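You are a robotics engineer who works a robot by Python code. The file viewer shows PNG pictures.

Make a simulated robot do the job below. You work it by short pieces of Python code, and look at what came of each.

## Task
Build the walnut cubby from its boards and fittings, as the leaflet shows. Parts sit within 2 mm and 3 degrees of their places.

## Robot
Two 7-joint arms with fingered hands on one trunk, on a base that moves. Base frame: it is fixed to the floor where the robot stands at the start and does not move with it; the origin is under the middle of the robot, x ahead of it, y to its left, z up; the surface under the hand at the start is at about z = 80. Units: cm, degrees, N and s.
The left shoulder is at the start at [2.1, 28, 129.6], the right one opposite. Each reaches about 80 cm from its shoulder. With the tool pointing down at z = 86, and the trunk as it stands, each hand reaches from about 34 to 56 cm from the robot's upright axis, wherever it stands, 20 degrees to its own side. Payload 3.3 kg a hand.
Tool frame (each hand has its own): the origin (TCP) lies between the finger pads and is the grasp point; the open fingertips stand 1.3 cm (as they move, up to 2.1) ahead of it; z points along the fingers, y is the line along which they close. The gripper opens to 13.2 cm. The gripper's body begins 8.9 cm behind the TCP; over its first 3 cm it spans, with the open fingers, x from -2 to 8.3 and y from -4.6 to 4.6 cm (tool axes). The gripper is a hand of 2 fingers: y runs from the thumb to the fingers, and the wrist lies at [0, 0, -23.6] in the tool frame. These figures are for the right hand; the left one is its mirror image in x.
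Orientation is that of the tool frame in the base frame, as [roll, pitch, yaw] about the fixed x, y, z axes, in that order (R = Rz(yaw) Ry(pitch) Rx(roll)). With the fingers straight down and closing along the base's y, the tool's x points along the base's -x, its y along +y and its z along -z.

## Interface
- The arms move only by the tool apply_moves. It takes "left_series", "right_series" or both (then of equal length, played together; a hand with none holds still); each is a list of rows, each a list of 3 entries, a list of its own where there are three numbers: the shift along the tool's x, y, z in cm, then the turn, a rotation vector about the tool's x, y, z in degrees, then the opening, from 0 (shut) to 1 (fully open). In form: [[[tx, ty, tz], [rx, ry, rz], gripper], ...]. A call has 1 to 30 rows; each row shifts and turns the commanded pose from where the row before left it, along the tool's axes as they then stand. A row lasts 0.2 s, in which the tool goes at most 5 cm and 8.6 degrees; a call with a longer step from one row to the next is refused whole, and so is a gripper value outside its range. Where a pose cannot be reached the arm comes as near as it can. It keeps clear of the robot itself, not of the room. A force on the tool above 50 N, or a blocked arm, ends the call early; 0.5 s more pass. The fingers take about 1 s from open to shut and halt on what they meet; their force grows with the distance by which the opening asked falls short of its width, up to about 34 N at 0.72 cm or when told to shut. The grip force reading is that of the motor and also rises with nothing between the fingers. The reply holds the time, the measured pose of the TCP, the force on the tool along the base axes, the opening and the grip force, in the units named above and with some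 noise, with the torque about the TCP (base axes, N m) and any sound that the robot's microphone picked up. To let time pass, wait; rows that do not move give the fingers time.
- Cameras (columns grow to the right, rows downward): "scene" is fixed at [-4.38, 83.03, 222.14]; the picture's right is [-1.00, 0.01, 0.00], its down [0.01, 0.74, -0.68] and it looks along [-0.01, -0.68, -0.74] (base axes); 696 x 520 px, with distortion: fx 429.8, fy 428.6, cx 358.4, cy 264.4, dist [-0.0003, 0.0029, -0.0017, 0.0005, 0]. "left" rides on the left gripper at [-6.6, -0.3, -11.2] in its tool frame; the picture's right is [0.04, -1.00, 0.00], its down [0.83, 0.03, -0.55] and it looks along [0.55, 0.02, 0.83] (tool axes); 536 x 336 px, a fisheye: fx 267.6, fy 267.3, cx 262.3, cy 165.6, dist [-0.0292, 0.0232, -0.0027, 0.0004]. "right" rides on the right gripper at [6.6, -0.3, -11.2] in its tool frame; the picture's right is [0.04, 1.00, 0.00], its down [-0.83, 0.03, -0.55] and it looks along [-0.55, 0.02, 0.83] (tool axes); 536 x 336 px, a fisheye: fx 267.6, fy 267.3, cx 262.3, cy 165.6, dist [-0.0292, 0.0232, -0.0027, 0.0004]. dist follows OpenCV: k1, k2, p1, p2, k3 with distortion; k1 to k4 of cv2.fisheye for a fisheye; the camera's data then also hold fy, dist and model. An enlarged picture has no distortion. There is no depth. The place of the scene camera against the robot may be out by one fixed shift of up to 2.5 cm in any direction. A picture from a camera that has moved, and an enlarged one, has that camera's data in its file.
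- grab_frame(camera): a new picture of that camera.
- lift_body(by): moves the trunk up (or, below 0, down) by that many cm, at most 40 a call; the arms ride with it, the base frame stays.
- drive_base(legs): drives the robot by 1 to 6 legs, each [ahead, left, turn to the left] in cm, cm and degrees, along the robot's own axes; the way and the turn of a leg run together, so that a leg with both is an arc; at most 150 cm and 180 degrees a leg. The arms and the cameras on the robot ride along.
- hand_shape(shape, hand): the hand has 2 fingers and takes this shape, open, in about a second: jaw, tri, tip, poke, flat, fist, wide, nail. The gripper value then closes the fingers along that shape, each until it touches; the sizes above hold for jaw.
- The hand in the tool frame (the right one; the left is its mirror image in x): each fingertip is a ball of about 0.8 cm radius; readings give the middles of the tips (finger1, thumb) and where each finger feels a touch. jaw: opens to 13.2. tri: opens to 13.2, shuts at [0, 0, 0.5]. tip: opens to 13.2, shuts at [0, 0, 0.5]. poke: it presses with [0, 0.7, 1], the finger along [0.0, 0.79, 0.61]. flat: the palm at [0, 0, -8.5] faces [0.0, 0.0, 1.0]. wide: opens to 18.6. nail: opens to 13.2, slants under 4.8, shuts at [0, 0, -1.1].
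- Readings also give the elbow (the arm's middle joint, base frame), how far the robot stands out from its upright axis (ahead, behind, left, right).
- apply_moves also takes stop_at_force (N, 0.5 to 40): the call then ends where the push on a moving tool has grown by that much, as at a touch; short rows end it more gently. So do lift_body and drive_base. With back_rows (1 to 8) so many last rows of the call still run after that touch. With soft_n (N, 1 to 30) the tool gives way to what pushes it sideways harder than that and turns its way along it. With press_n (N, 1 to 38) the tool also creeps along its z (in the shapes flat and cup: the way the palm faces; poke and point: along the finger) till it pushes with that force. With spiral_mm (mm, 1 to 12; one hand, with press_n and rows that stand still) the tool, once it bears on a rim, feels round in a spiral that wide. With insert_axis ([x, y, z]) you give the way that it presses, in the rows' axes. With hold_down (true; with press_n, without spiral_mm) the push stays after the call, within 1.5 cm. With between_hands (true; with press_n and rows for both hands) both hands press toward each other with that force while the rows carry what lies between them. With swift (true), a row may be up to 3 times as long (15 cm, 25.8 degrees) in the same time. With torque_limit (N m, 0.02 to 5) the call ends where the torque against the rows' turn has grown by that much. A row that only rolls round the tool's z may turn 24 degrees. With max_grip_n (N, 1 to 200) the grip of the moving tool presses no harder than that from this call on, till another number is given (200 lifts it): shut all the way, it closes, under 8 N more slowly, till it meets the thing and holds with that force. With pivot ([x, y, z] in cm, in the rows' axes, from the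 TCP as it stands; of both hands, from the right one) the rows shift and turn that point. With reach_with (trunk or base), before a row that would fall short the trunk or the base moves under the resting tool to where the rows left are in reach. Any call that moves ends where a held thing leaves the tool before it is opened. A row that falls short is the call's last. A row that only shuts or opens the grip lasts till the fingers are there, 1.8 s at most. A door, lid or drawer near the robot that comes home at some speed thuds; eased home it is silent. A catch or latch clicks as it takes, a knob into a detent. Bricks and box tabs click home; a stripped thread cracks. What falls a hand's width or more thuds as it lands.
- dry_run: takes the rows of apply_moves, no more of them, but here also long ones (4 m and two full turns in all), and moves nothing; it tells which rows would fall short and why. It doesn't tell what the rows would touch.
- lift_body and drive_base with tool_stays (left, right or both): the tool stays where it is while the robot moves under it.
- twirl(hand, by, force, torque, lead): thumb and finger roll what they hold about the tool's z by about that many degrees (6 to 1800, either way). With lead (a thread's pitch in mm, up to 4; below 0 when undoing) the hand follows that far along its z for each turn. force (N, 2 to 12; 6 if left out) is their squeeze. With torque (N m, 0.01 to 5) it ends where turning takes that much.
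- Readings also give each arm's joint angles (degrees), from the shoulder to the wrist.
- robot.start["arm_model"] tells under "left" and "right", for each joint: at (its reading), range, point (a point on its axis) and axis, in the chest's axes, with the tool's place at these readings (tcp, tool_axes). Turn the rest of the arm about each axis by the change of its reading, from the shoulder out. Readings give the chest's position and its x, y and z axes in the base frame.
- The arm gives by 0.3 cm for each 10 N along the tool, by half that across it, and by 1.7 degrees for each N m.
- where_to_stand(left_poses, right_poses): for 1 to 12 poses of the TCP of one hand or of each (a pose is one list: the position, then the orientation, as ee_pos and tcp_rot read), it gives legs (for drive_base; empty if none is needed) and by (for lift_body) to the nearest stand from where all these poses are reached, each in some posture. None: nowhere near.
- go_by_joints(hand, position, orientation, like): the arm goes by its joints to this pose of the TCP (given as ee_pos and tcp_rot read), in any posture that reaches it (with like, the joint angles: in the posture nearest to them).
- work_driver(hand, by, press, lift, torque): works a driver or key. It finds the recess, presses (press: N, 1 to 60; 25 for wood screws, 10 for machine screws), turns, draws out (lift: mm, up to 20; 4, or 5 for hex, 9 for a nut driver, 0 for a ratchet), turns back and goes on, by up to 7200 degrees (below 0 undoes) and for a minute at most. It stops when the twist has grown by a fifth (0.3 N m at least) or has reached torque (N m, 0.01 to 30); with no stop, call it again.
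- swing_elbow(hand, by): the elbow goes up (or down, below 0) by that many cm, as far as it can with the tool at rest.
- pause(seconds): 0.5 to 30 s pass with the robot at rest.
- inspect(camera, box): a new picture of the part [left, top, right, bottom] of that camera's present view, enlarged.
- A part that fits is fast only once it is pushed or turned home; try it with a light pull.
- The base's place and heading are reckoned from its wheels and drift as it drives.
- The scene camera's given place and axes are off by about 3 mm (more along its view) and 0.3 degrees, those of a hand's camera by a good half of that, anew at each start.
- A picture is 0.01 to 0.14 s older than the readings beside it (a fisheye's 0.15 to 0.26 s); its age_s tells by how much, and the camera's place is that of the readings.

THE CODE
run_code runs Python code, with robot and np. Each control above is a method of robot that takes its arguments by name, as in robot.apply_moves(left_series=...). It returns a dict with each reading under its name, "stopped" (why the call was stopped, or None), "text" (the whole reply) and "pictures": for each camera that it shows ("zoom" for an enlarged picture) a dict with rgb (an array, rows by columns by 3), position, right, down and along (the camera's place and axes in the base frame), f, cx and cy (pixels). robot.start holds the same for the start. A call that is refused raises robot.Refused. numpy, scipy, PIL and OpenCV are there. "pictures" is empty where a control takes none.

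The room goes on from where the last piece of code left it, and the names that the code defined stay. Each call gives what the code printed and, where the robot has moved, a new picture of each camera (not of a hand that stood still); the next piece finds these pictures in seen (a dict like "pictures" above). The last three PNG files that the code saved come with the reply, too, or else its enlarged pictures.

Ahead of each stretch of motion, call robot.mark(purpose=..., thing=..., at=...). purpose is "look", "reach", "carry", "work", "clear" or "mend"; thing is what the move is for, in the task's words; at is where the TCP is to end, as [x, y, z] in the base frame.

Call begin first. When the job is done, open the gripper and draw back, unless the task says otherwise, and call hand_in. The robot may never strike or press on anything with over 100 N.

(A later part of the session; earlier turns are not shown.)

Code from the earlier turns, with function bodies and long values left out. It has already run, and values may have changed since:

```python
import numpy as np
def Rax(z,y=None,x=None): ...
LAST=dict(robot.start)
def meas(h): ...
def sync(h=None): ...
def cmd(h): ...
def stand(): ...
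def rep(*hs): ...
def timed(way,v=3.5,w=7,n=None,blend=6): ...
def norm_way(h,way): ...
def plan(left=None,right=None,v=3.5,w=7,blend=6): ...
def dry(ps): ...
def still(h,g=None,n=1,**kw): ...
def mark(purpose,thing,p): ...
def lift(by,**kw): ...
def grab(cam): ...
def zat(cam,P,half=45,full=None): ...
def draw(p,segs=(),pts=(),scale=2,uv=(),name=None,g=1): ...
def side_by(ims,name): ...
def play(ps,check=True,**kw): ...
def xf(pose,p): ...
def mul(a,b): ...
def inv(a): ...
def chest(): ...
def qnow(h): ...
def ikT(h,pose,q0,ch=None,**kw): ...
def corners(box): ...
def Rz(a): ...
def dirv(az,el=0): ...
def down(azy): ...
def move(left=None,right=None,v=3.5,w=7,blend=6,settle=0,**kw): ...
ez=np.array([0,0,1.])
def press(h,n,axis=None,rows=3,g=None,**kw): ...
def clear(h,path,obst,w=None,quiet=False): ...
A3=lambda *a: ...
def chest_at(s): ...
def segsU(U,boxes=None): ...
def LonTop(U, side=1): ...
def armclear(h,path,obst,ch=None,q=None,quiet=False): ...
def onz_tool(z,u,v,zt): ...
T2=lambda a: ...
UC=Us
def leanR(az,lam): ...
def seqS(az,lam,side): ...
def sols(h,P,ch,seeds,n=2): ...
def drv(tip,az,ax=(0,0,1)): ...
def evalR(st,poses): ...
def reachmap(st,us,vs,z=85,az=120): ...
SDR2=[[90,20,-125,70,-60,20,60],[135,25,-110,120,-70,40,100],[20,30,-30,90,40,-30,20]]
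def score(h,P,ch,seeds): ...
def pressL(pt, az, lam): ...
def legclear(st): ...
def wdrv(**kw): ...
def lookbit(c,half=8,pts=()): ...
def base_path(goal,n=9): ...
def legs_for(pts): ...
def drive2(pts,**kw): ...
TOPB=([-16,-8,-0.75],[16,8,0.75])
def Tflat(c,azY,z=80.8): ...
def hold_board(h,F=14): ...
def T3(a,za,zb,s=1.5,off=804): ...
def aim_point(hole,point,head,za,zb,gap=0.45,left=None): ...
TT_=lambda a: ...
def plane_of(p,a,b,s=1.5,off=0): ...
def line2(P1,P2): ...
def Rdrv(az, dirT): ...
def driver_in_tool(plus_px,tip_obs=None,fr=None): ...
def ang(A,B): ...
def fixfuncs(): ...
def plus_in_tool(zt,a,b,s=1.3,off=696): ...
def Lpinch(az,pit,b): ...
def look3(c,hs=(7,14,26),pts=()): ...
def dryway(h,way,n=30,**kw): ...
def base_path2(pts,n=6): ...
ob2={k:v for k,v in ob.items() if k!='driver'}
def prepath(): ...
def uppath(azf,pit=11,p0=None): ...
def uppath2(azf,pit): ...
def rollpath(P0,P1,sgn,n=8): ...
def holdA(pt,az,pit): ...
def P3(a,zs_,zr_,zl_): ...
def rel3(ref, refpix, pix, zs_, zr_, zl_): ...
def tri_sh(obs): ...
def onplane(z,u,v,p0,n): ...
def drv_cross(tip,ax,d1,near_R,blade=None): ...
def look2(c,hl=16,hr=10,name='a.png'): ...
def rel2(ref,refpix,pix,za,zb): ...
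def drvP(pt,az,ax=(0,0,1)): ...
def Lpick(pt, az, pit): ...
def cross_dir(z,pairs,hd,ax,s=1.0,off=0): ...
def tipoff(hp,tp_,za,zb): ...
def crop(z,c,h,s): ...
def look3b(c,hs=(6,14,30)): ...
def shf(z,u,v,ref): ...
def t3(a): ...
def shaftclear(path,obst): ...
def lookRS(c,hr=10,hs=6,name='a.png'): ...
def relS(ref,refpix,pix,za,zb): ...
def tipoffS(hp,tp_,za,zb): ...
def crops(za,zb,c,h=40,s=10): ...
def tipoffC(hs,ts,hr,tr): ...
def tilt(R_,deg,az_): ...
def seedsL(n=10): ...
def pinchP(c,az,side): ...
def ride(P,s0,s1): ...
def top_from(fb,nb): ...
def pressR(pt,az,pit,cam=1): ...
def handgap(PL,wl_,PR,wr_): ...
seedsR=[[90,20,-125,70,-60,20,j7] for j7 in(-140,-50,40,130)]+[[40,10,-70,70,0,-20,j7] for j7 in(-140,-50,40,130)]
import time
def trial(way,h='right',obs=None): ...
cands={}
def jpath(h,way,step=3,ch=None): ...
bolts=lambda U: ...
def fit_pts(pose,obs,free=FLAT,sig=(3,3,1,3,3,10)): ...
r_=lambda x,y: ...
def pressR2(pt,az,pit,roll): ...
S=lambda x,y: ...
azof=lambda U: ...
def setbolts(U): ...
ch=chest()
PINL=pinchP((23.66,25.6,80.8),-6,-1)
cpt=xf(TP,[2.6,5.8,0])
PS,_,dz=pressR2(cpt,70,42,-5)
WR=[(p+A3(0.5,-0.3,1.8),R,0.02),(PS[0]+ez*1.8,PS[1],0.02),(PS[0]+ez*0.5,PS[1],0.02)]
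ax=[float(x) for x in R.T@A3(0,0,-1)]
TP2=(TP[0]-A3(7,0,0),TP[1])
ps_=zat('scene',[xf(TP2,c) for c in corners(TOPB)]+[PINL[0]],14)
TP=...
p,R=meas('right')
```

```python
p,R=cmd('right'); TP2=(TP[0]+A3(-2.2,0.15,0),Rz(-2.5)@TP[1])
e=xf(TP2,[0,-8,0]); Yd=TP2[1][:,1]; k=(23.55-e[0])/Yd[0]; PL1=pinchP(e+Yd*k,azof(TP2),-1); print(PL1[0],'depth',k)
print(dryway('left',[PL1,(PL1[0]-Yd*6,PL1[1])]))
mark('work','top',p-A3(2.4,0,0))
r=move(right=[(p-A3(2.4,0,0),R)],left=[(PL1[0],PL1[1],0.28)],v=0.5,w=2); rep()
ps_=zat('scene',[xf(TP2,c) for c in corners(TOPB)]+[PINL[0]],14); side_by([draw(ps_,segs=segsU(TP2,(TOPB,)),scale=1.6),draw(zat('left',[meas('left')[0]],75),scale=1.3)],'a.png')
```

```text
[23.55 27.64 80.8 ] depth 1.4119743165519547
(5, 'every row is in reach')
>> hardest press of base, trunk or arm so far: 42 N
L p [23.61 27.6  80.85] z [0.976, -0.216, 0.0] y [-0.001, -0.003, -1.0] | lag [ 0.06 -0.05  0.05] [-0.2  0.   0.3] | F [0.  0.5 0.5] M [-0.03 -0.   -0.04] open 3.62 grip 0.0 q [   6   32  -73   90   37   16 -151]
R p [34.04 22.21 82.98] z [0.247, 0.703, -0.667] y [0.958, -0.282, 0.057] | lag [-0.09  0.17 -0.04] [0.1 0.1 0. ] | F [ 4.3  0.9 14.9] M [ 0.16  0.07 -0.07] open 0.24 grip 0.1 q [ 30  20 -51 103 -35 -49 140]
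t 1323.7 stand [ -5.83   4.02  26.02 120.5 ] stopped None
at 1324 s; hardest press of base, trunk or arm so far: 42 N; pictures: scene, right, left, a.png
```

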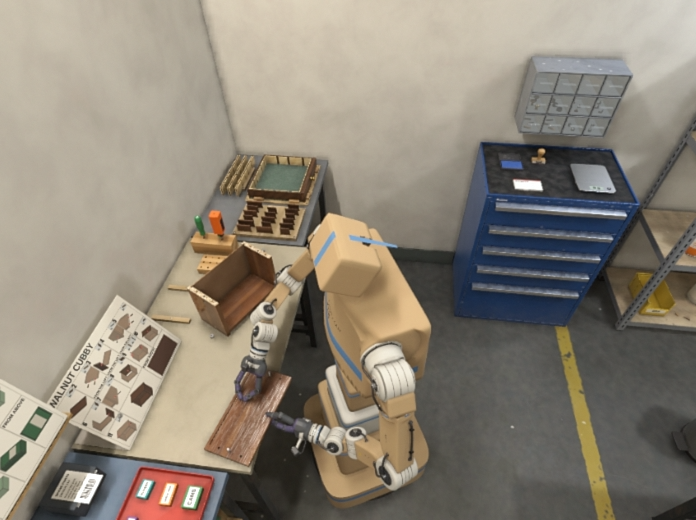

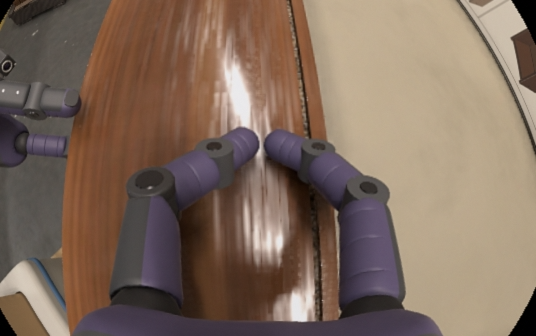

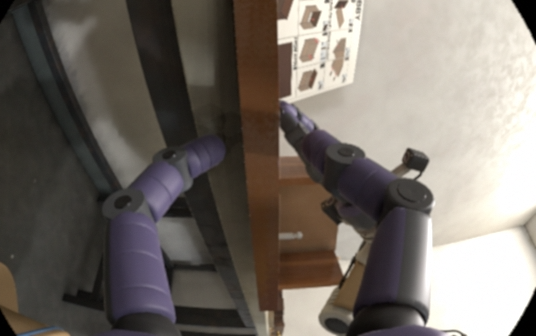

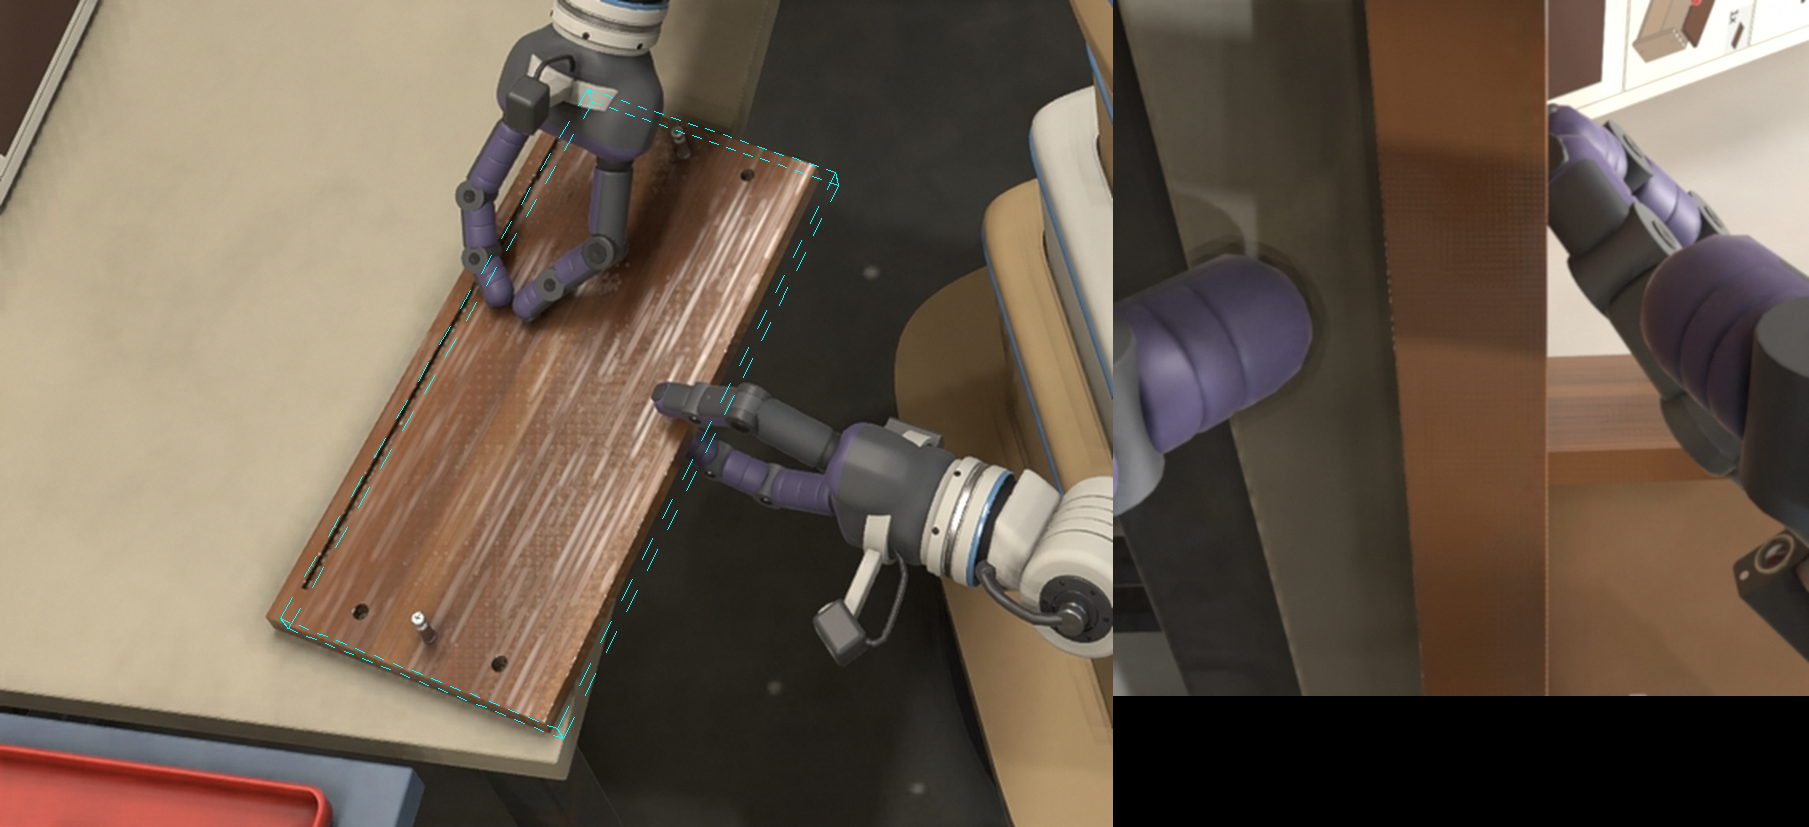

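```python
TP=fit_pts(TP2,[(ps_,[-14.15,-0.5,3.47],S(418,619)),(ps_,[14.15,-0.5,3.47],S(678,133)),(ps_,[14.15,-4.5,.75],S(747.5,175)),(ps_,[-14.15,3.5,.75],S(361,611)),(ps_,[-14.15,-4.5,.75],S(499.5,663.5))])
print(TP[0],azof(TP)); setbolts(TP)
for h in('left','right'):
    p,R=meas(h); print(h,[(TP[1].T@(p+R@np.array(t)-TP[0])).round(2) for t in LAST[h+'_fingertips']])
dU=24.2-TP[0][0]; TP3=(TP[0]+A3(dU,0,0),TP[1]); print(dU)
PINL=pinchP(xf(TP3,[0,-0.5,0]),azof(TP),-1); print(PINL[0])
pR,RR=cmd('right')
for X in(3,4.5,6):
    t=xf(TP3,[X,6.0,0]); PRn=(A3(t[0],t[1],pR[2])-A3(*(RR[:2,2]*0.5),0),RR); print(X,PRn[0],handgap(PINL,3.6,PRn,0.3),dryway('right',[PRn]))
pL,RL=cmd('left'); print(dryway('left',[(pL+A3(dU,0,0),RL),PINL]))
```

```text
d [ 0.97 -0.1   0.    0.    0.    0.67] res [-0.  -0.8 -0.5 -0.1  0.1  1.1  0.2 -0.   0.2  0. ]
[30.95 26.08 80.8 ] -12.131591292639419
left [array([ 0.07, -6.84, -2.59]), array([ 0.04, -6.93,  2.68])]
right [array([2.82, 4.77, 1.83]), array([2.8 , 2.96, 1.8 ])]
-6.745543726844325
[23.71 26.19 80.8 ]
3 [29.31 21.54 83.02] 3.6 (2, 'every row is in reach')
4.5 [29.   20.07 83.02] 4.9 (3, 'every row is in reach')
6 [28.68 18.6  83.02] 6.1 (3, 'every row is in reach')
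(5, 'every row is in reach')
at 1324 s; hardest press of base, trunk or arm so far: 42 N; pictures: scene
```

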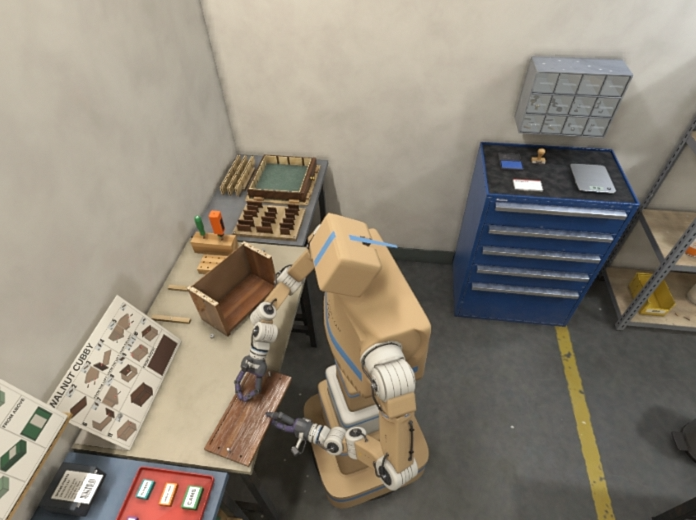

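```python
pL,RL=cmd('left'); Yd=TP[1][:,1]; d=(24.2-TP[0][0])/Yd[0]; TP3=(TP[0]+Yd*d,TP[1])
mark('work','top',pL+Yd*d); r=still('left',g=0,max_grip_n=200); rep('left')
t=xf(TP3,[3.2,6.0,0]); PRn=A3(t[0],t[1],pR[2])-A3(*(RR[:2,2]*0.5),0)
assert 1.0<LAST['left_opening']<1.8
r=move(left=[(pL+Yd*d*0.12,RL),(pL+Yd*d,RL)],right=[(pR+ez*1.0,RR),(PRn+ez*0.9,RR)],v=1.0,blend=1); rep()
ps_=zat('scene',[xf(TP3,c) for c in corners(TOPB)],14); draw(ps_,segs=segsU(TP3,(TOPB,)),scale=1.6,name='a.png')
```

```text
>> hardest press of base, trunk or arm so far: 42 N
L p [23.6  27.61 80.67] z [0.976, -0.216, 0.0] y [-0.0, -0.002, -1.0] | lag [ 0.05 -0.04 -0.13] [-0.1  0.   0.3] | F [1.4 0.6 0.6] M [-0.01  0.05 -0.01] open 1.23 grip 34.2 q [   6   32  -73   90   37   16 -151]
t 1325.3 stand [ -5.83   4.02  26.02 120.5 ] stopped None
>> hardest press of base, trunk or arm so far: 42 N
L p [16.74 29.04 80.79] z [0.976, -0.216, -0.002] y [-0.002, -0.003, -1.0] | lag [-0.06 -0.06 -0.01] [-0.2  0.1  0.3] | F [ 0.2 -0.1  0.3] M [ 0.02  0.02 -0.02] open 1.22 grip 33.5 q [  -2   40  -74   95   42   22 -152]
R p [29.02 22.72 83.17] z [0.244, 0.694, -0.678] y [0.959, -0.277, 0.062] | lag [-0.25 -0.07 -0.75] [-0.8  0.1  0.3] | F [ 0.5  0.6 -0.4] M [0.   0.   0.03] open 0.33 grip 0.1 q [ 27  17 -56 109 -30 -58 139]
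t 1327.6 stand [ -5.83   4.02  26.02 120.41] stopped None
at 1328 s; hardest press of base, trunk or arm so far: 42 N; pictures: scene, right, left, a.png
```

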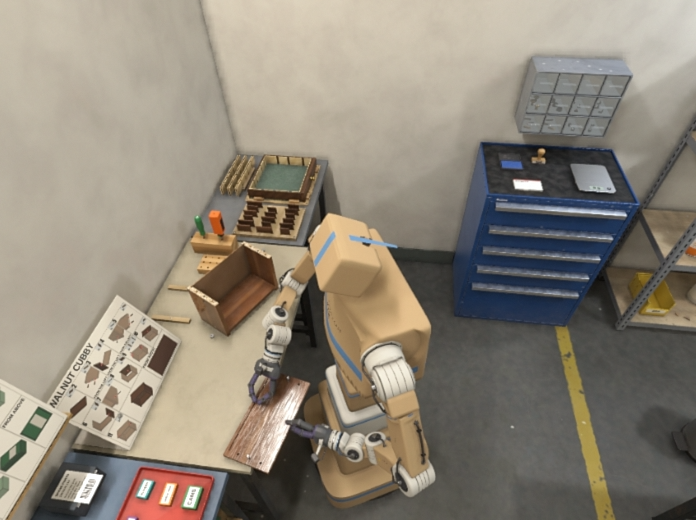

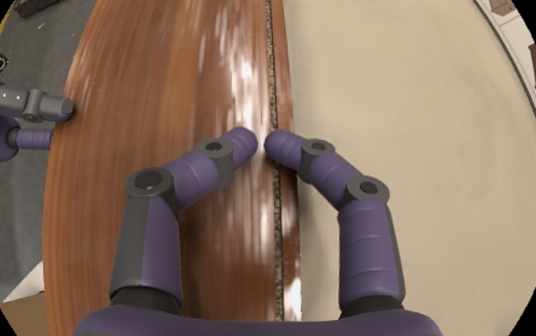

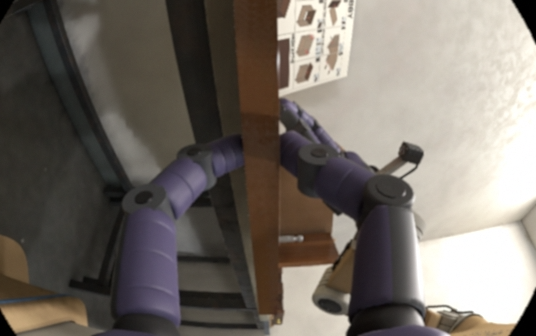

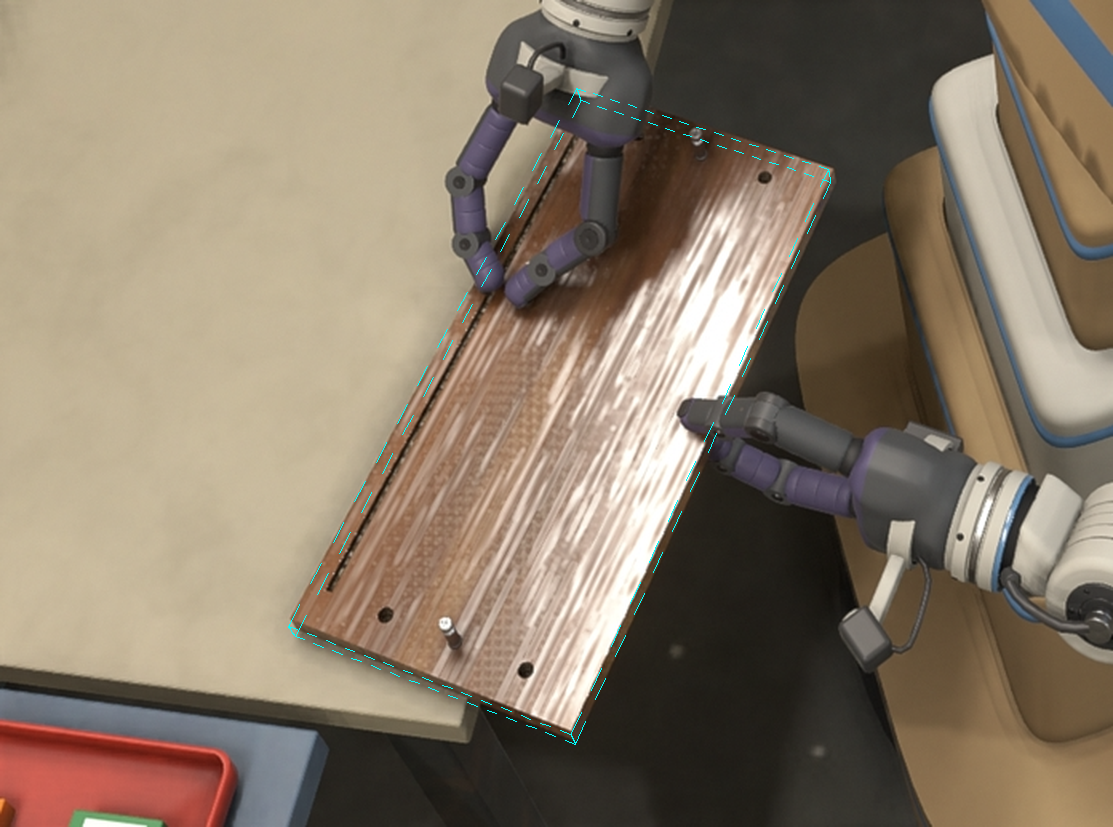

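```python
TP=fit_pts(TP3,[(ps_,[-14.15,-0.5,3.47],S(445,624)),(ps_,[14.15,-0.5,3.47],S(696,133)),(ps_,[14.15,-4.5,.75],S(765,177)),(ps_,[-14.15,3.5,.75],S(385,615)),(ps_,[-14.15,-4.5,.75],S(525.5,670))])
print(TP[0],azof(TP)); setbolts(TP)
p,R=meas('left'); print('L TCP in top frame',TP[1].T@(p-TP[0]))
sync('right'); hold_board('right',F=11); rep('left')
pr=grab('right'); pl=grab('left')
```

```text
d [-0.14 -0.2   0.    0.    0.   -0.67] res [-0.1 -0.6 -0.5  0.7 -0.2  0.9  0.7 -0.3  0.1 -0.3]
[24.06 27.34 80.8 ] -12.796810345566414
L TCP in top frame [-0.04 -7.51 -0.01]
>> hardest press of base, trunk or arm so far: 42 N
>> stopped in row 4 (right hand): the force on the tool changed by as much as was asked; the commanded pose now lies on the row's line, as far along as the tool got
>> hardest press of base, trunk or arm so far: 42 N
R p [28.78 22.67 83.03] z [0.249, 0.69, -0.679] y [0.957, -0.285, 0.061] | lag [-0.05  0.02  0.24] [-0.1  0.1 -0.5] | F [-0.7 -0.6  6.5] M [ 0.06  0.07 -0.01] open 0.36 grip 0.1 q [ 27  17 -57 109 -28 -58 138]
t 1329.5 stand [ -5.83   4.02  26.02 120.61] stopped None
L p [16.74 29.06 80.82] z [0.976, -0.216, 0.0] y [-0.001, -0.003, -1.0] | lag [-0.07 -0.04  0.02] [-0.2  0.   0.3] | F [ 0.3 -0.1  0.2] M [ 0.    0.   -0.02] open 1.22 grip 34.1 q [  -1   40  -74   95   42   22 -152]
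t 1329.5 stand [ -5.83   4.02  26.02 120.61] stopped None
at 1330 s; hardest press of base, trunk or arm so far: 42 N; pictures: scene
```

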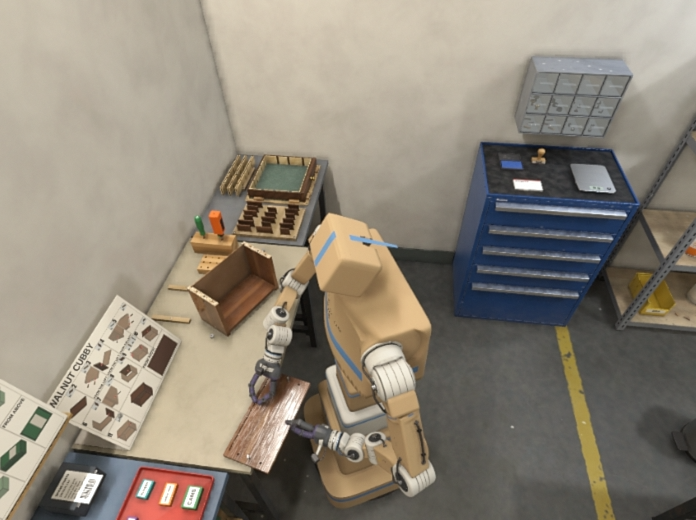

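```python
print(LAST['left_fingertips'])
PINL=pinchP(xf(TP,[0.03,-0.5,0]),azof(TP),-1); print(PINL[0]); pL,RL=cmd('left')
mark('reach','top',PINL[0]); r=still('left',g=0.21)
r=move(left=[(PINL[0],PINL[1],0.21)],v=1.6,settle=1); rep()
ps_=zat('scene',[xf(TP,c) for c in corners(TOPB)],14); side_by([draw(ps_,segs=segsU(TP,(TOPB,)),pts=[xf(TP,[0,0,0.75])],scale=1.6)],'a.png')
```

```text
[[0.01, 1.19, 0.51], [-0.03, -1.35, 0.48]]
[23.56 27.42 80.8 ]
>> hardest press of base, trunk or arm so far: 42 N
>> hardest press of base, trunk or arm so far: 42 N
L p [23.51 27.29 80.67] z [0.976, -0.216, 0.002] y [0.001, -0.004, -1.0] | lag [-0.05 -0.12 -0.13] [-0.2 -0.1  0.3] | F [-0.4  0.6  0. ] M [ 0.03  0.01 -0.04] open 3.02 grip 0.1 q [   6   31  -73   90   37   16 -152]
R p [28.8  22.67 83.05] z [0.245, 0.694, -0.677] y [0.958, -0.281, 0.058] | lag [-0.03  0.02  0.26] [ 0.1  0.2 -0.3] | F [-0.2 -0.8  6.6] M [0.07 0.08 0.02] open 0.46 grip 0.1 q [ 27  17 -57 109 -28 -58 138]
t 1332.2 stand [ -5.83   4.02  26.02 120.61] stopped None
at 1332 s; hardest press of base, trunk or arm so far: 42 N; pictures: scene, left, a.png
```

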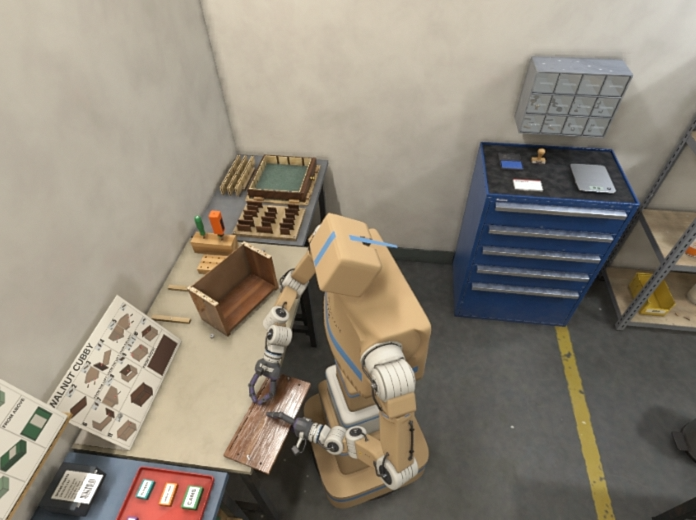

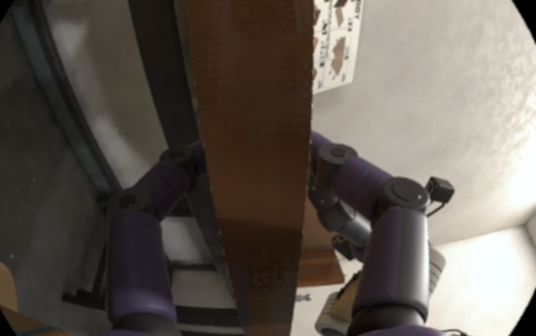

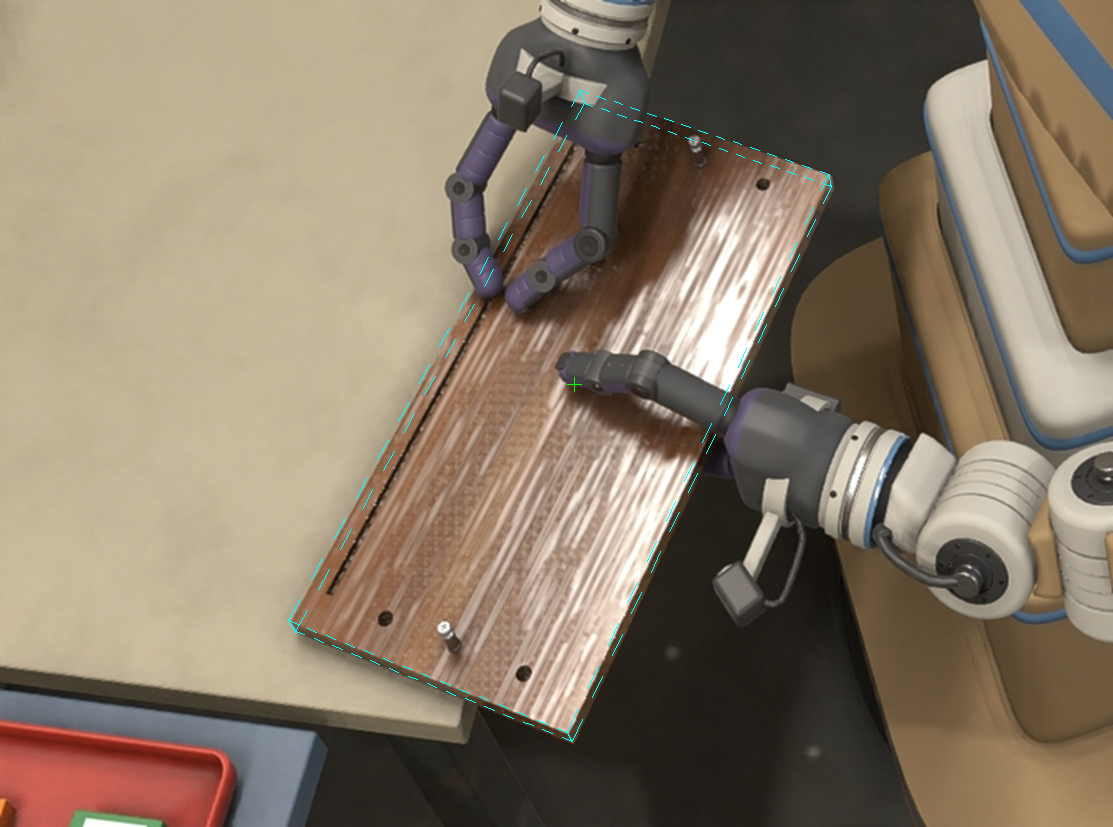

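```python
p,R=meas('left'); tips=[p+R@np.array(t) for t in LAST['left_fingertips']]; print(tips)
ln=[(p+R@A3(0,-2.3,0.5),p+R@A3(0,-3.3,-1.5)),(p+R@A3(0,-3.3,-1.5),p+R@A3(0,-4.6,-4.5)),(p+R@A3(0,-4.6,-4.5),p+R@A3(0,-3.6,-9.5))]
z_=zat('scene',[tips[1],p-R[:,2]*9],10); draw(z_,pts=[tips[1]],segs=ln,scale=1.5,name='a.png')
TPn=fit_pts(TP,[(ps_,[-14.15,-0.5,3.47],S(444,628)),(ps_,[14.15,-0.5,3.47],S(694.5,141)),(ps_,[14.15,-4.5,.75],S(763,184.5)),(ps_,[-14.15,3.5,.75],S(384.5,618.5)),(ps_,[-14.15,-4.5,.75],S(523.5,673.5))])
```

```text
[array([23.98, 27.26, 78.45]), array([23.88, 27.2 , 82.88])]
d [-0.14  0.11  0.    0.    0.   -0.21] res [-0.2 -0.7 -0.4  0.4 -0.2  0.9  0.6 -0.2  0.2 -0.1]
at 1332 s; hardest press of base, trunk or arm so far: 42 N; pictures: a.png
```

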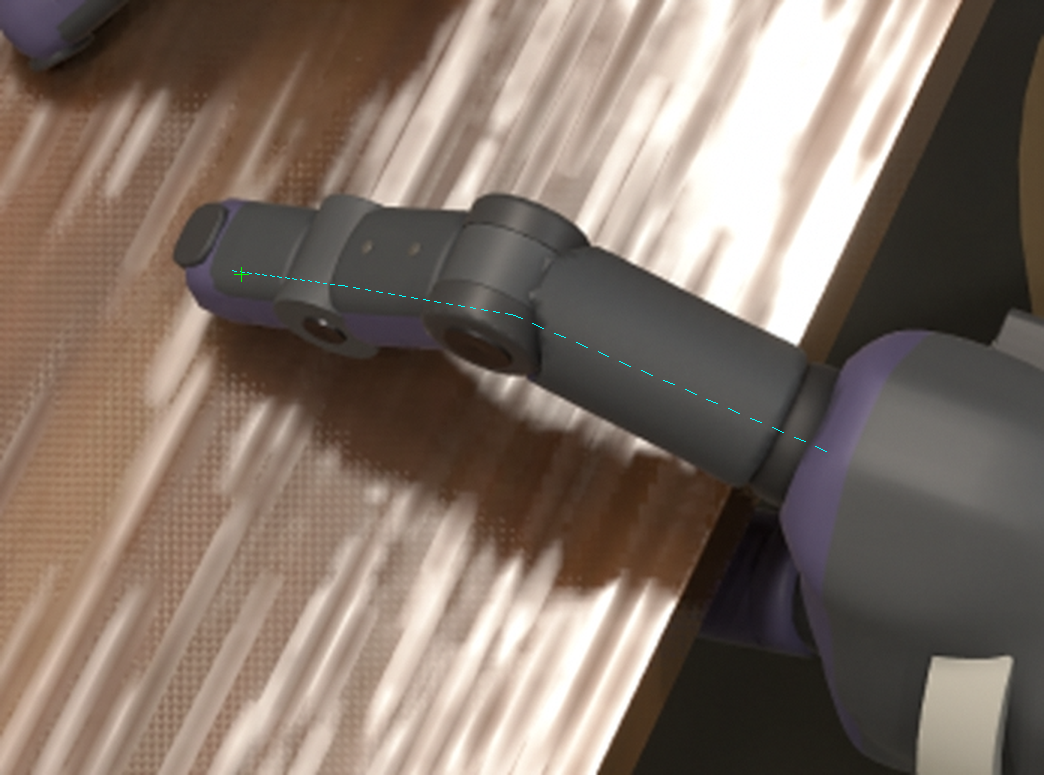

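```python
TP=TPn; setbolts(TP); p,R=cmd('left'); pn=p+A3(0.03,0.33,0.05); Rn=Rax(dirv(azof(TP)),y=-ez)
r=play({'left':[(pn,Rn,0.21),(pn,Rn,0.21),(pn,Rn,0.0)]},check=False,max_grip_n=200); rep('left')
ch=chest(); pR,RR=cmd('right')
for tgt in([(pR+A3(2,-1,3),RR),(A3(45,8,100),RR)],): print(dryway('right',tgt))
print(LAST['left_fingertips'])
```

```text
>> hardest press of base, trunk or arm so far: 42 N
L p [23.53 27.64 80.72] z [0.976, -0.216, 0.0] y [-0.001, -0.003, -1.0] | lag [-0.06 -0.11 -0.13] [-0.2  0.   0.5] | F [ 2.1 -1.1  0.7] M [ 0.04  0.01 -0.02] open 1.47 grip 34.2 q [   6   32  -73   90   37   16 -151]
t 1334.0 stand [ -5.83   4.02  26.02 120.51] stopped None
(10, 'right hand would fall short: row 6, 7, 8 (row 6: joint 5, 7 at its end (1 is at the shoulder); short by 2.4 cm and 0.0 degrees; another posture of the arm reaches the last pose; with reach_with the robot looks for a place from which the rows are in reach)')
[[0.05, 1.31, 0.42], [0.02, -1.26, 0.26]]
at 1334 s; hardest press of base, trunk or arm so far: 42 N; pictures: scene, left
```

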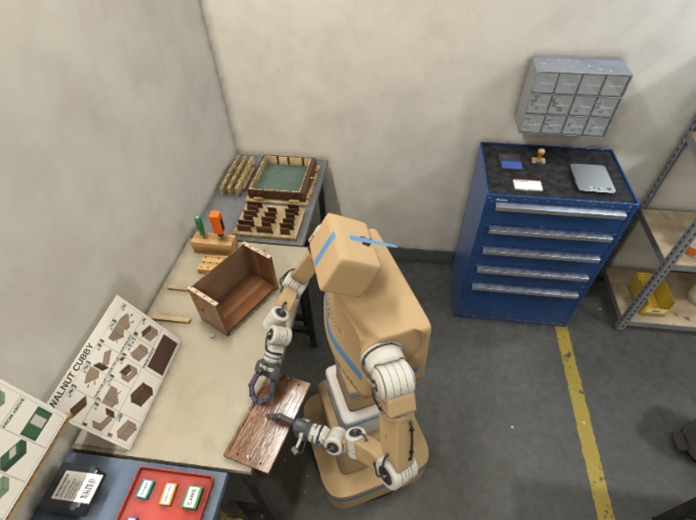

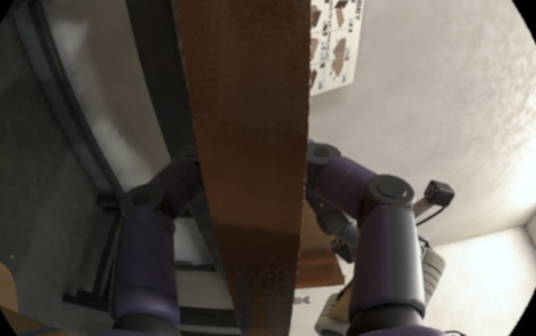

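```python
print(seedsR,SDR2)
AZU=azof(UC); LT=LonTop(UC,1); LT8=(LT[0]+ez*6.5,LT[1])
qLf=[6,32,-73,90,37,16,29]
import itertools
def mg(h,P,ch,seeds):
    s=sols(h,P,ch,seeds,1); return (s[0][1],s[0][2]) if s else (-1,-1)
t0=time.time()
for st in[(2,-22,10,128),(2,-22,10,135),(6,-22,10,135),(8,-20,0,136),(8,-24,10,138),(4,-18,0,135),(4,-14,-10,135),(8,-16,-10,138),(8,-26,20,138)]:
    ch=chest_at(st)
    PLp=(xf(UC,[-14.15,3,19.8]),tilt(down(AZU),10,AZU)); PRp=(xf(UC,[14.15,-5,19.8]),down(AZU+90))
    print(st,legclear(np.array(st[:3])),'L',mg('left',LT,ch,[qLf]),mg('left',LT8,ch,[qLf]),'Lp',mg('left',(PLp[0],tilt(down(90),10,0)),ch,list(seedsL())[:3]),'Rp',mg('right',PRp,ch,seedsR[:3]))
print(time.time()-t0)
```

```text
[[90, 20, -125, 70, -60, 20, -140], [90, 20, -125, 70, -60, 20, -50], [90, 20, -125, 70, -60, 20, 40], [90, 20, -125, 70, -60, 20, 130], [40, 10, -70, 70, 0, -20, -140], [40, 10, -70, 70, 0, -20, -50], [40, 10, -70, 70, 0, -20, 40], [40, 10, -70, 70, 0, -20, 130]] [[90, 20, -125, 70, -60, 20, 60], [135, 25, -110, 120, -70, 40, 100], [20, 30, -30, 90, 40, -30, 20]]
(2, -22, 10, 128) 2.3 L (27, 7) (31, 8) Lp (-1, -1) Rp (25, 13)
(2, -22, 10, 135) 2.3 L (27, 7) (27, 7) Lp (-1, -1) Rp (24, 14)
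(6, -22, 10, 135) 0.6 L (22, 6) (21, 4) Lp (-1, -1) Rp (25, 11)
(8, -20, 0, 136) -0.1 L (35, 5) (9, 2) Lp (-1, -1) Rp (26, 11)
(8, -24, 10, 138) -1.8 L (29, 7) (20, 4) Lp (-1, -1) Rp (25, 10)
(4, -18, 0, 135) 3.5 L (23, 5) (17, 4) Lp (-1, -1) Rp (24, 13)
(4, -14, -10, 135) 6.6 L (29, 4) (8, 2) Lp (-1, -1) Rp (24, 14)
(8, -16, -10, 138) 2.7 L (32, 6) (21, 2) Lp (-1, -1) Rp (23, 12)
(8, -26, 20, 138) -1.3 L (26, 6) (26, 6) Lp (-1, -1) Rp (16, 8)
5.876989841461182
at 1334 s; hardest press of base, trunk or arm so far: 42 N; pictures: none, as the robot has not moved
```

```python
pR,RR=cmd('right'); mark('clear','top',pR+A3(4,-2,3.5))
print(dryway('right',[(pR+A3(0.5,0,2),RR),(pR+A3(5,-2.5,3.5),RR)]))
r=move(right=[(pR+A3(0.5,0,2),RR),(pR+A3(5,-2.5,3.5),RR)],v=2,blend=2)
HT=mul(inv(meas('left')),TP); print(HT)
mark('carry','top',cmd('left')[0]+ez*12.5); r=lift(12.5); rep()
TH=mul(meas('left'),HT)
ps_=zat('scene',[xf(TH,c) for c in corners(TOPB)],14); draw(ps_,segs=segsU(TH,(TOPB,)),pts=bolts(TH),scale=1.6,name='a.png')
```

```text
(5, 'every row is in reach')
>> hardest press of base, trunk or arm so far: 42 N
(array([ 0.11, -0.02,  0.38]), array([[ 1.  ,  0.01,  0.  ],
       [ 0.  ,  0.  , -1.  ],
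       [-0.01,  1.  ,  0.  ]]))
>> hardest press of base, trunk or arm so far: 42 N
L p [23.66 27.68 93.35] z [0.976, -0.216, 0.0] y [-0.001, -0.003, -1.0] | lag [0. 0. 0.] [0. 0. 0.] | F [-0.6  0.4 -5.2] M [-0.    0.02 -0.03] open 1.46 grip 33.8 q [   4   31  -69   89   33   17 -152]
R p [33.96 20.28 98.65] z [0.246, 0.688, -0.683] y [0.958, -0.282, 0.061] | lag [0. 0. 0.] [0. 0. 0.] | F [-0.2 -0.2 -0.3] M [ 0.01  0.02 -0.01] open 0.4 grip 0.1 q [ 17   5 -22 108 -61 -61 134]
t 1337.7 stand [ -5.83   4.02  26.02 133.02] stopped None
at 1338 s; hardest press of base, trunk or arm so far: 42 N; pictures: scene, right, left, a.png
```

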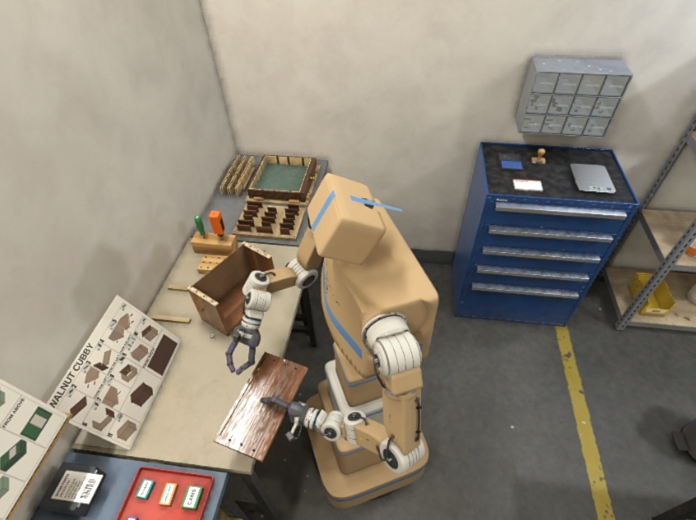

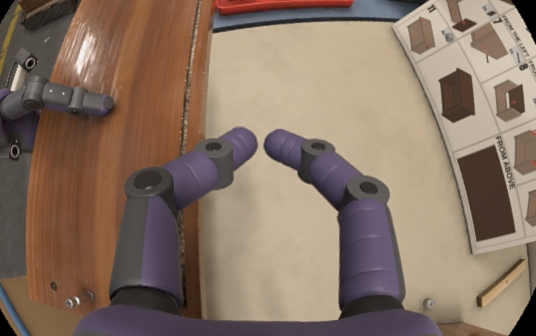

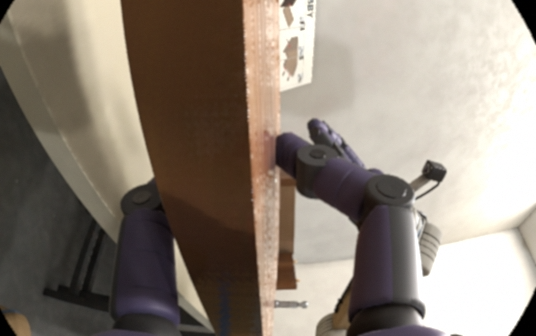

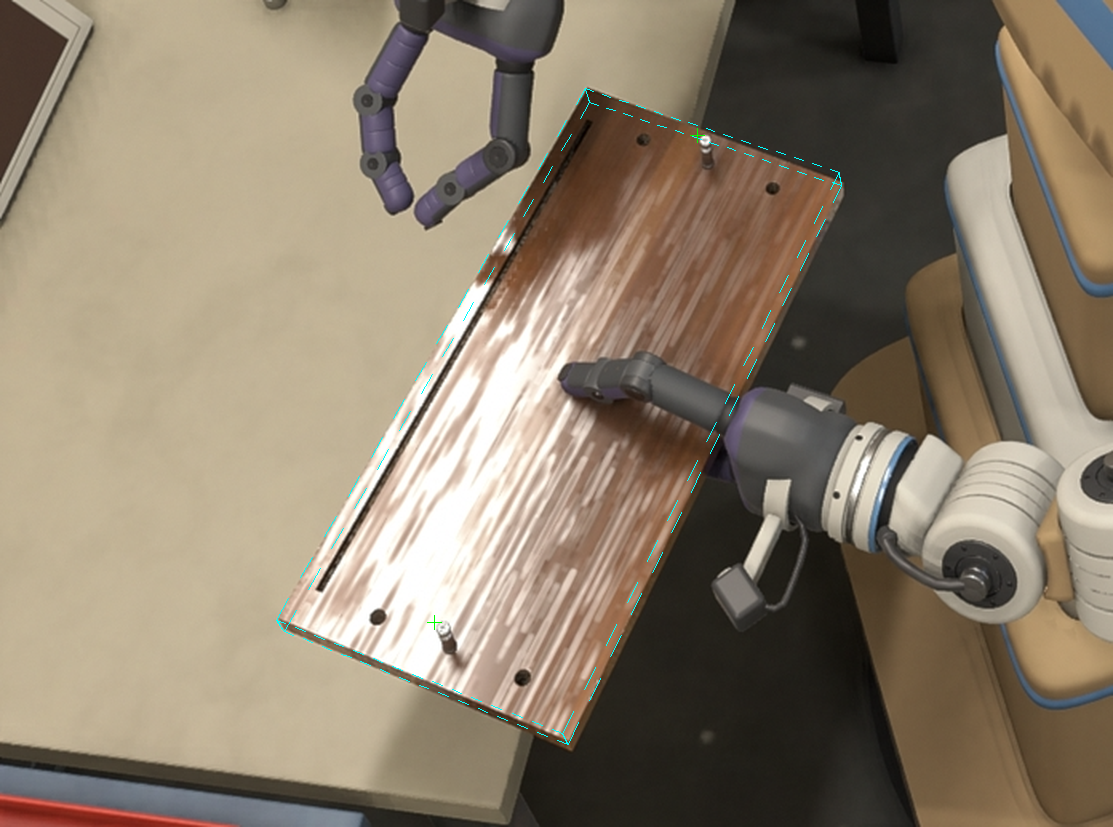

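```python
print(LAST['left_fingertips'])
ST=(1,-21,10,133); s0=np.array(stand())
XU,YU=UC[1][:,0],UC[1][:,1]
RLK=(xf(UC,[21.5,-1,16]),tilt(down(AZU+180),10,AZU+90)); print(RLK[0],RLK[1].round(2))
print(sols('right',RLK,chest_at(ST),seedsR,3))
RPK=ride((RLK[0]+ez*8.5+XU*1,RLK[1]),ST,s0); print('park',RPK[0],sols('right',RPK,chest(),seedsR,3))
pR,RR=cmd('right')
for nm,mid in{'a':[(A3(39,10,103),tilt(down(20+26),30,40),0.04),(A3(38,1,106),tilt(down(105),15,20),0.04)],
              'b':[(A3(40,11,102),tilt(down(40),35,30),0.04),(A3(40,2,105),tilt(down(100),25,10),0.04)]}.items():
    way=mid+[(RPK[0],RPK[1],0.04)]; cands[nm]=way
    print(nm,[round(ang(a[1],b[1])) for a,b in zip([(pR,RR)]+way[:-1],way)],trial(way)); jpath('right',way,4)
```

```text
[[-0.04, 1.35, 0.52], [0.04, -1.13, 0.21]]
[ 37.74 -38.13  98.05] [[-0.45 -0.89  0.08]
 [-0.87  0.46  0.15]
 [-0.17 -0.   -0.98]]
[([101, 42, -119, 123, -58, -9, 25], 21, 14)]
park [ 34.01  -3.28 106.57] [([111, 46, -108, 130, -70, 4, 30], 14, 14), ([115, 46, -114, 130, -66, 4, 31], 14, 14)]
a [71, 62, 64] (31, 'every row is in reach', {})
   0 [34.1 20.  98.8] [ 19   4 -19 107 -66 -61 135] e0.0 m17
   4 [ 35.9  16.3 100.3] [ 54  26 -61 110 -72 -45 164] e0.0 m8
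   8 [ 37.8  12.4 102. ] [ 83  28 -91 114 -70 -34 164] e0.0 m8
   12 [ 38.8   8.4 103.5] [  98   27 -106  118  -69  -25  149] e0.0 m15
   16 [ 38.4   4.6 104.8] [ 107   29 -111  120  -68  -13  123] e0.0 m15
   20 [ 37.8   0.9 106. ] [ 113   30 -115  123  -69   -5   99] e0.0 m14
   24 [ 36.1  -1.  106.3] [ 112   39 -112  128  -69   -3   69] e0.0 m15
   28 [ 34.4  -2.8 106.5] [ 112   45 -110  130  -69    2   38] e0.0 m14
   30 [ 34.   -3.3 106.6] [ 112   46 -110  130  -69    4   30] e0.0 m14
b [69, 64, 70] (31, 'every row is in reach', {})
   0 [34.2 20.  98.8] [ 18   4 -19 107 -66 -62 134] e0.0 m18
   4 [ 36.4  16.5 100. ] [ 55  24 -61 109 -75 -49 166] e0.0 m5
   8 [ 38.8  12.8 101.3] [ 84  22 -94 112 -76 -41 172] e0.1 m0
   12 [ 40.    8.9 102.7] [  99   19 -111  117  -72  -32  158] e0.0 m11
   16 [ 40.   5. 104.] [ 107   21 -116  120  -71  -22  133] e0.0 m13
   20 [ 39.4   1.5 105.2] [ 113   25 -119  125  -70  -16  107] e0.0 m13
   24 [ 37.   -0.6 105.8] [ 111   38 -113  130  -69  -11   71] e0.0 m13
   28 [ 34.6  -2.7 106.4] [ 111   46 -110  130  -69    1   38] e0.0 m13
   30 [ 34.   -3.3 106.6] [ 112   46 -110  130  -69    4   30] e0.0 m14
at 1338 s; hardest press of base, trunk or arm so far: 42 N; pictures: scene
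```

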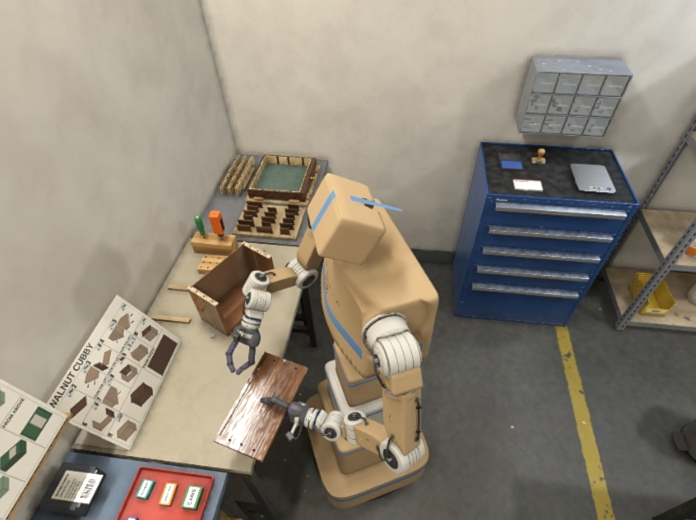

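```python
pL,RL=cmd('left'); WRa=cands['a']; psR=timed(norm_way('right',WRa),3.5,7,n=34)
N=44; sm=lambda t:np.clip(t,0,1)**2*(3-2*np.clip(t,0,1))
def trap(n,k=5):
    w_=np.minimum(np.minimum(np.arange(1,n+1),np.arange(n,0,-1))/k,1); return np.cumsum(w_)/w_.sum()
roll=np.r_[np.zeros(10),trap(34,5)]*180; zz=np.r_[np.zeros(3),trap(27,5),np.ones(14)]*(108.5-pL[2])
psL=[(pL+ez*z_+A3(1.5,0,0)*(z_/15),RL@Rz(a_),0.0) for a_,z_ in zip(roll,zz)]; psR=psR+[psR[-1]]*(N-len(psR))
pp={'left':psL,'right':psR}; dry(pp); print(np.diff(roll).max())
def boxpts(lo,hi,n=(9,5,2)): return np.array(list(itertools.product(*[np.linspace(a,b,k) for a,b,k in zip(lo,hi,n)])))
BP=np.vstack([boxpts(*TOPB),[[14.15,-0.5,3.5],[-14.15,-0.5,3.5]]])
def ptsclear(X,obs):
    o={}
    for k,(pose,(lo,hi)) in obs.items():
        Y=(X-pose[0])@pose[1]; o[k]=float(np.linalg.norm(np.maximum(np.maximum(np.array(lo)-Y,Y-np.array(hi)),0),axis=1).min())
    return o
for k in('top','b1','b2'): ob2.pop(k,None)
ch=chest(); body={'chest':(ch,([-14,-17,-22],[13.5,17,14])),'col':(ch,([-10,-10,-100],[10,10,-18]))}
worst={}; q=qnow('right')
for i in range(N):
    B=mul(psL[i][:2],HT); X=BP@B[1].T+B[0]; o=ptsclear(X,{**ob2,**body})
    o['Rhand']=clear('right',[psR[i]],{'t':(B,TOPB)},quiet=True)['t'][0]
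    q,e,m_=ikT('right',psR[i][:2],q,None,iters=20); o['Rarm']=armclear('right',[psR[i]],{'t':(B,TOPB)},q=q,quiet=True)['t'][0]
    for k,v_ in o.items():
        if v_<worst.get(k,(12,))[0]: worst[k]=(round(v_,1),i)
print(worst); armclear('right',psR,ob2); clear('right',psR,ob2)
path=[(x[0],x[1],x[2],s0[3]) for x in base_path2([ST[:3]],10)]; print([legclear(np.array(x[:3])) for x in path])
for h,P in(('left',psL[-1]),('right',psR[-1])):
    ps=[ride(P,s0,s)+(0.12,) for s in path]; print(h,ps[-1][0]); clear(h,ps,ob2)
print(min(min(ptsclear(BP@B[1].T+B[0],ob2).values()) for B in[mul(ride(psL[-1],s0,s),HT) for s in path]))
```

```text
dry(44): left hand would fall short: row 12, 13, 14, 15, 16, 17, 18, 19, 20, 21, 22, 23, 24, 25, 26, 27, 28, 29, 30 (row 12: joint 5, 7 at its end (1 is at the shoulder); short by 0.4 cm and 3.0 degrees; another posture of the arm reaches the last pose; with reach_with the robot looks for a place from which the rows are in reach)
left fingertips at the last pose, as now bent (base frame): [[28.8, 24.0, 109.9], [28.5, 24.1, 107.4]]
right fingertips at the last pose, as now bent (base frame): [[32.8, -7.4, 106.0], [34.6, -7.9, 106.0]]
6.000000000000028
{'col': (10.9, 3), 'Rhand': (4.1, 0), 'table': (10.1, 22), 'chest': (9.0, 41)}
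right arm {}
right {}
[np.float64(18.5), np.float64(18.9), np.float64(19.7), np.float64(19.8), np.float64(16.4), np.float64(13.1), np.float64(9.8), np.float64(6.7), np.float64(3.7)]
left [ 37.33  -6.81 108.5 ]
left {}
right [ 37.28 -39.02 106.57]
right {'A': (5.2, 6, [0.0, -1.6, 0.5])}
7.665710937537934
at 1338 s; hardest press of base, trunk or arm so far: 42 N; pictures: scene
```

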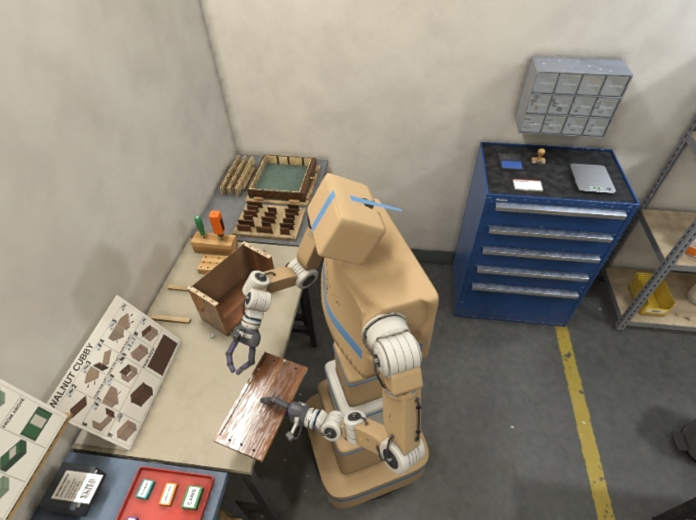

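```python
psL=[(pL+ez*z_+A3(1.5,0,0)*(z_/15),RL@Rz(-a_),0.0) for a_,z_ in zip(roll,zz)]
pp={'left':psL,'right':psR}; dry(pp)
worst={}; q=qnow('right')
for i in range(N):
    B=mul(psL[i][:2],HT); X=BP@B[1].T+B[0]; o=ptsclear(X,{**ob2,**body})
    o['Rhand']=clear('right',[psR[i]],{'t':(B,TOPB)},quiet=True)['t'][0]
    q,e,m_=ikT('right',psR[i][:2],q,None,iters=20); o['Rarm']=armclear('right',[psR[i]],{'t':(B,TOPB)},q=q,quiet=True)['t'][0]
    if i in(8,12,16,20,24,28): print(i,round(roll[i]),o['Rhand'],o['Rarm'])
    for k,v_ in o.items():
        if v_<worst.get(k,(12,))[0]: worst[k]=(round(v_,1),i)
print(worst)
```

```text
dry(44): every row is in reach
left fingertips at the last pose, as now bent (base frame): [[28.8, 24.0, 109.9], [28.5, 24.1, 107.4]]
right fingertips at the last pose, as now bent (base frame): [[32.8, -7.4, 106.0], [34.6, -7.9, 106.0]]
8 0 6.8 17.2
12 7 7.5 15.1
16 30 6.3 12.0
20 54 11.2 13.5
24 78 19.5 20.3
28 102 23.9 28.4
{'col': (10.9, 3), 'Rhand': (4.1, 0), 'chest': (9.1, 43), 'table': (10.3, 22)}
at 1338 s; hardest press of base, trunk or arm so far: 42 N; pictures: scene
```

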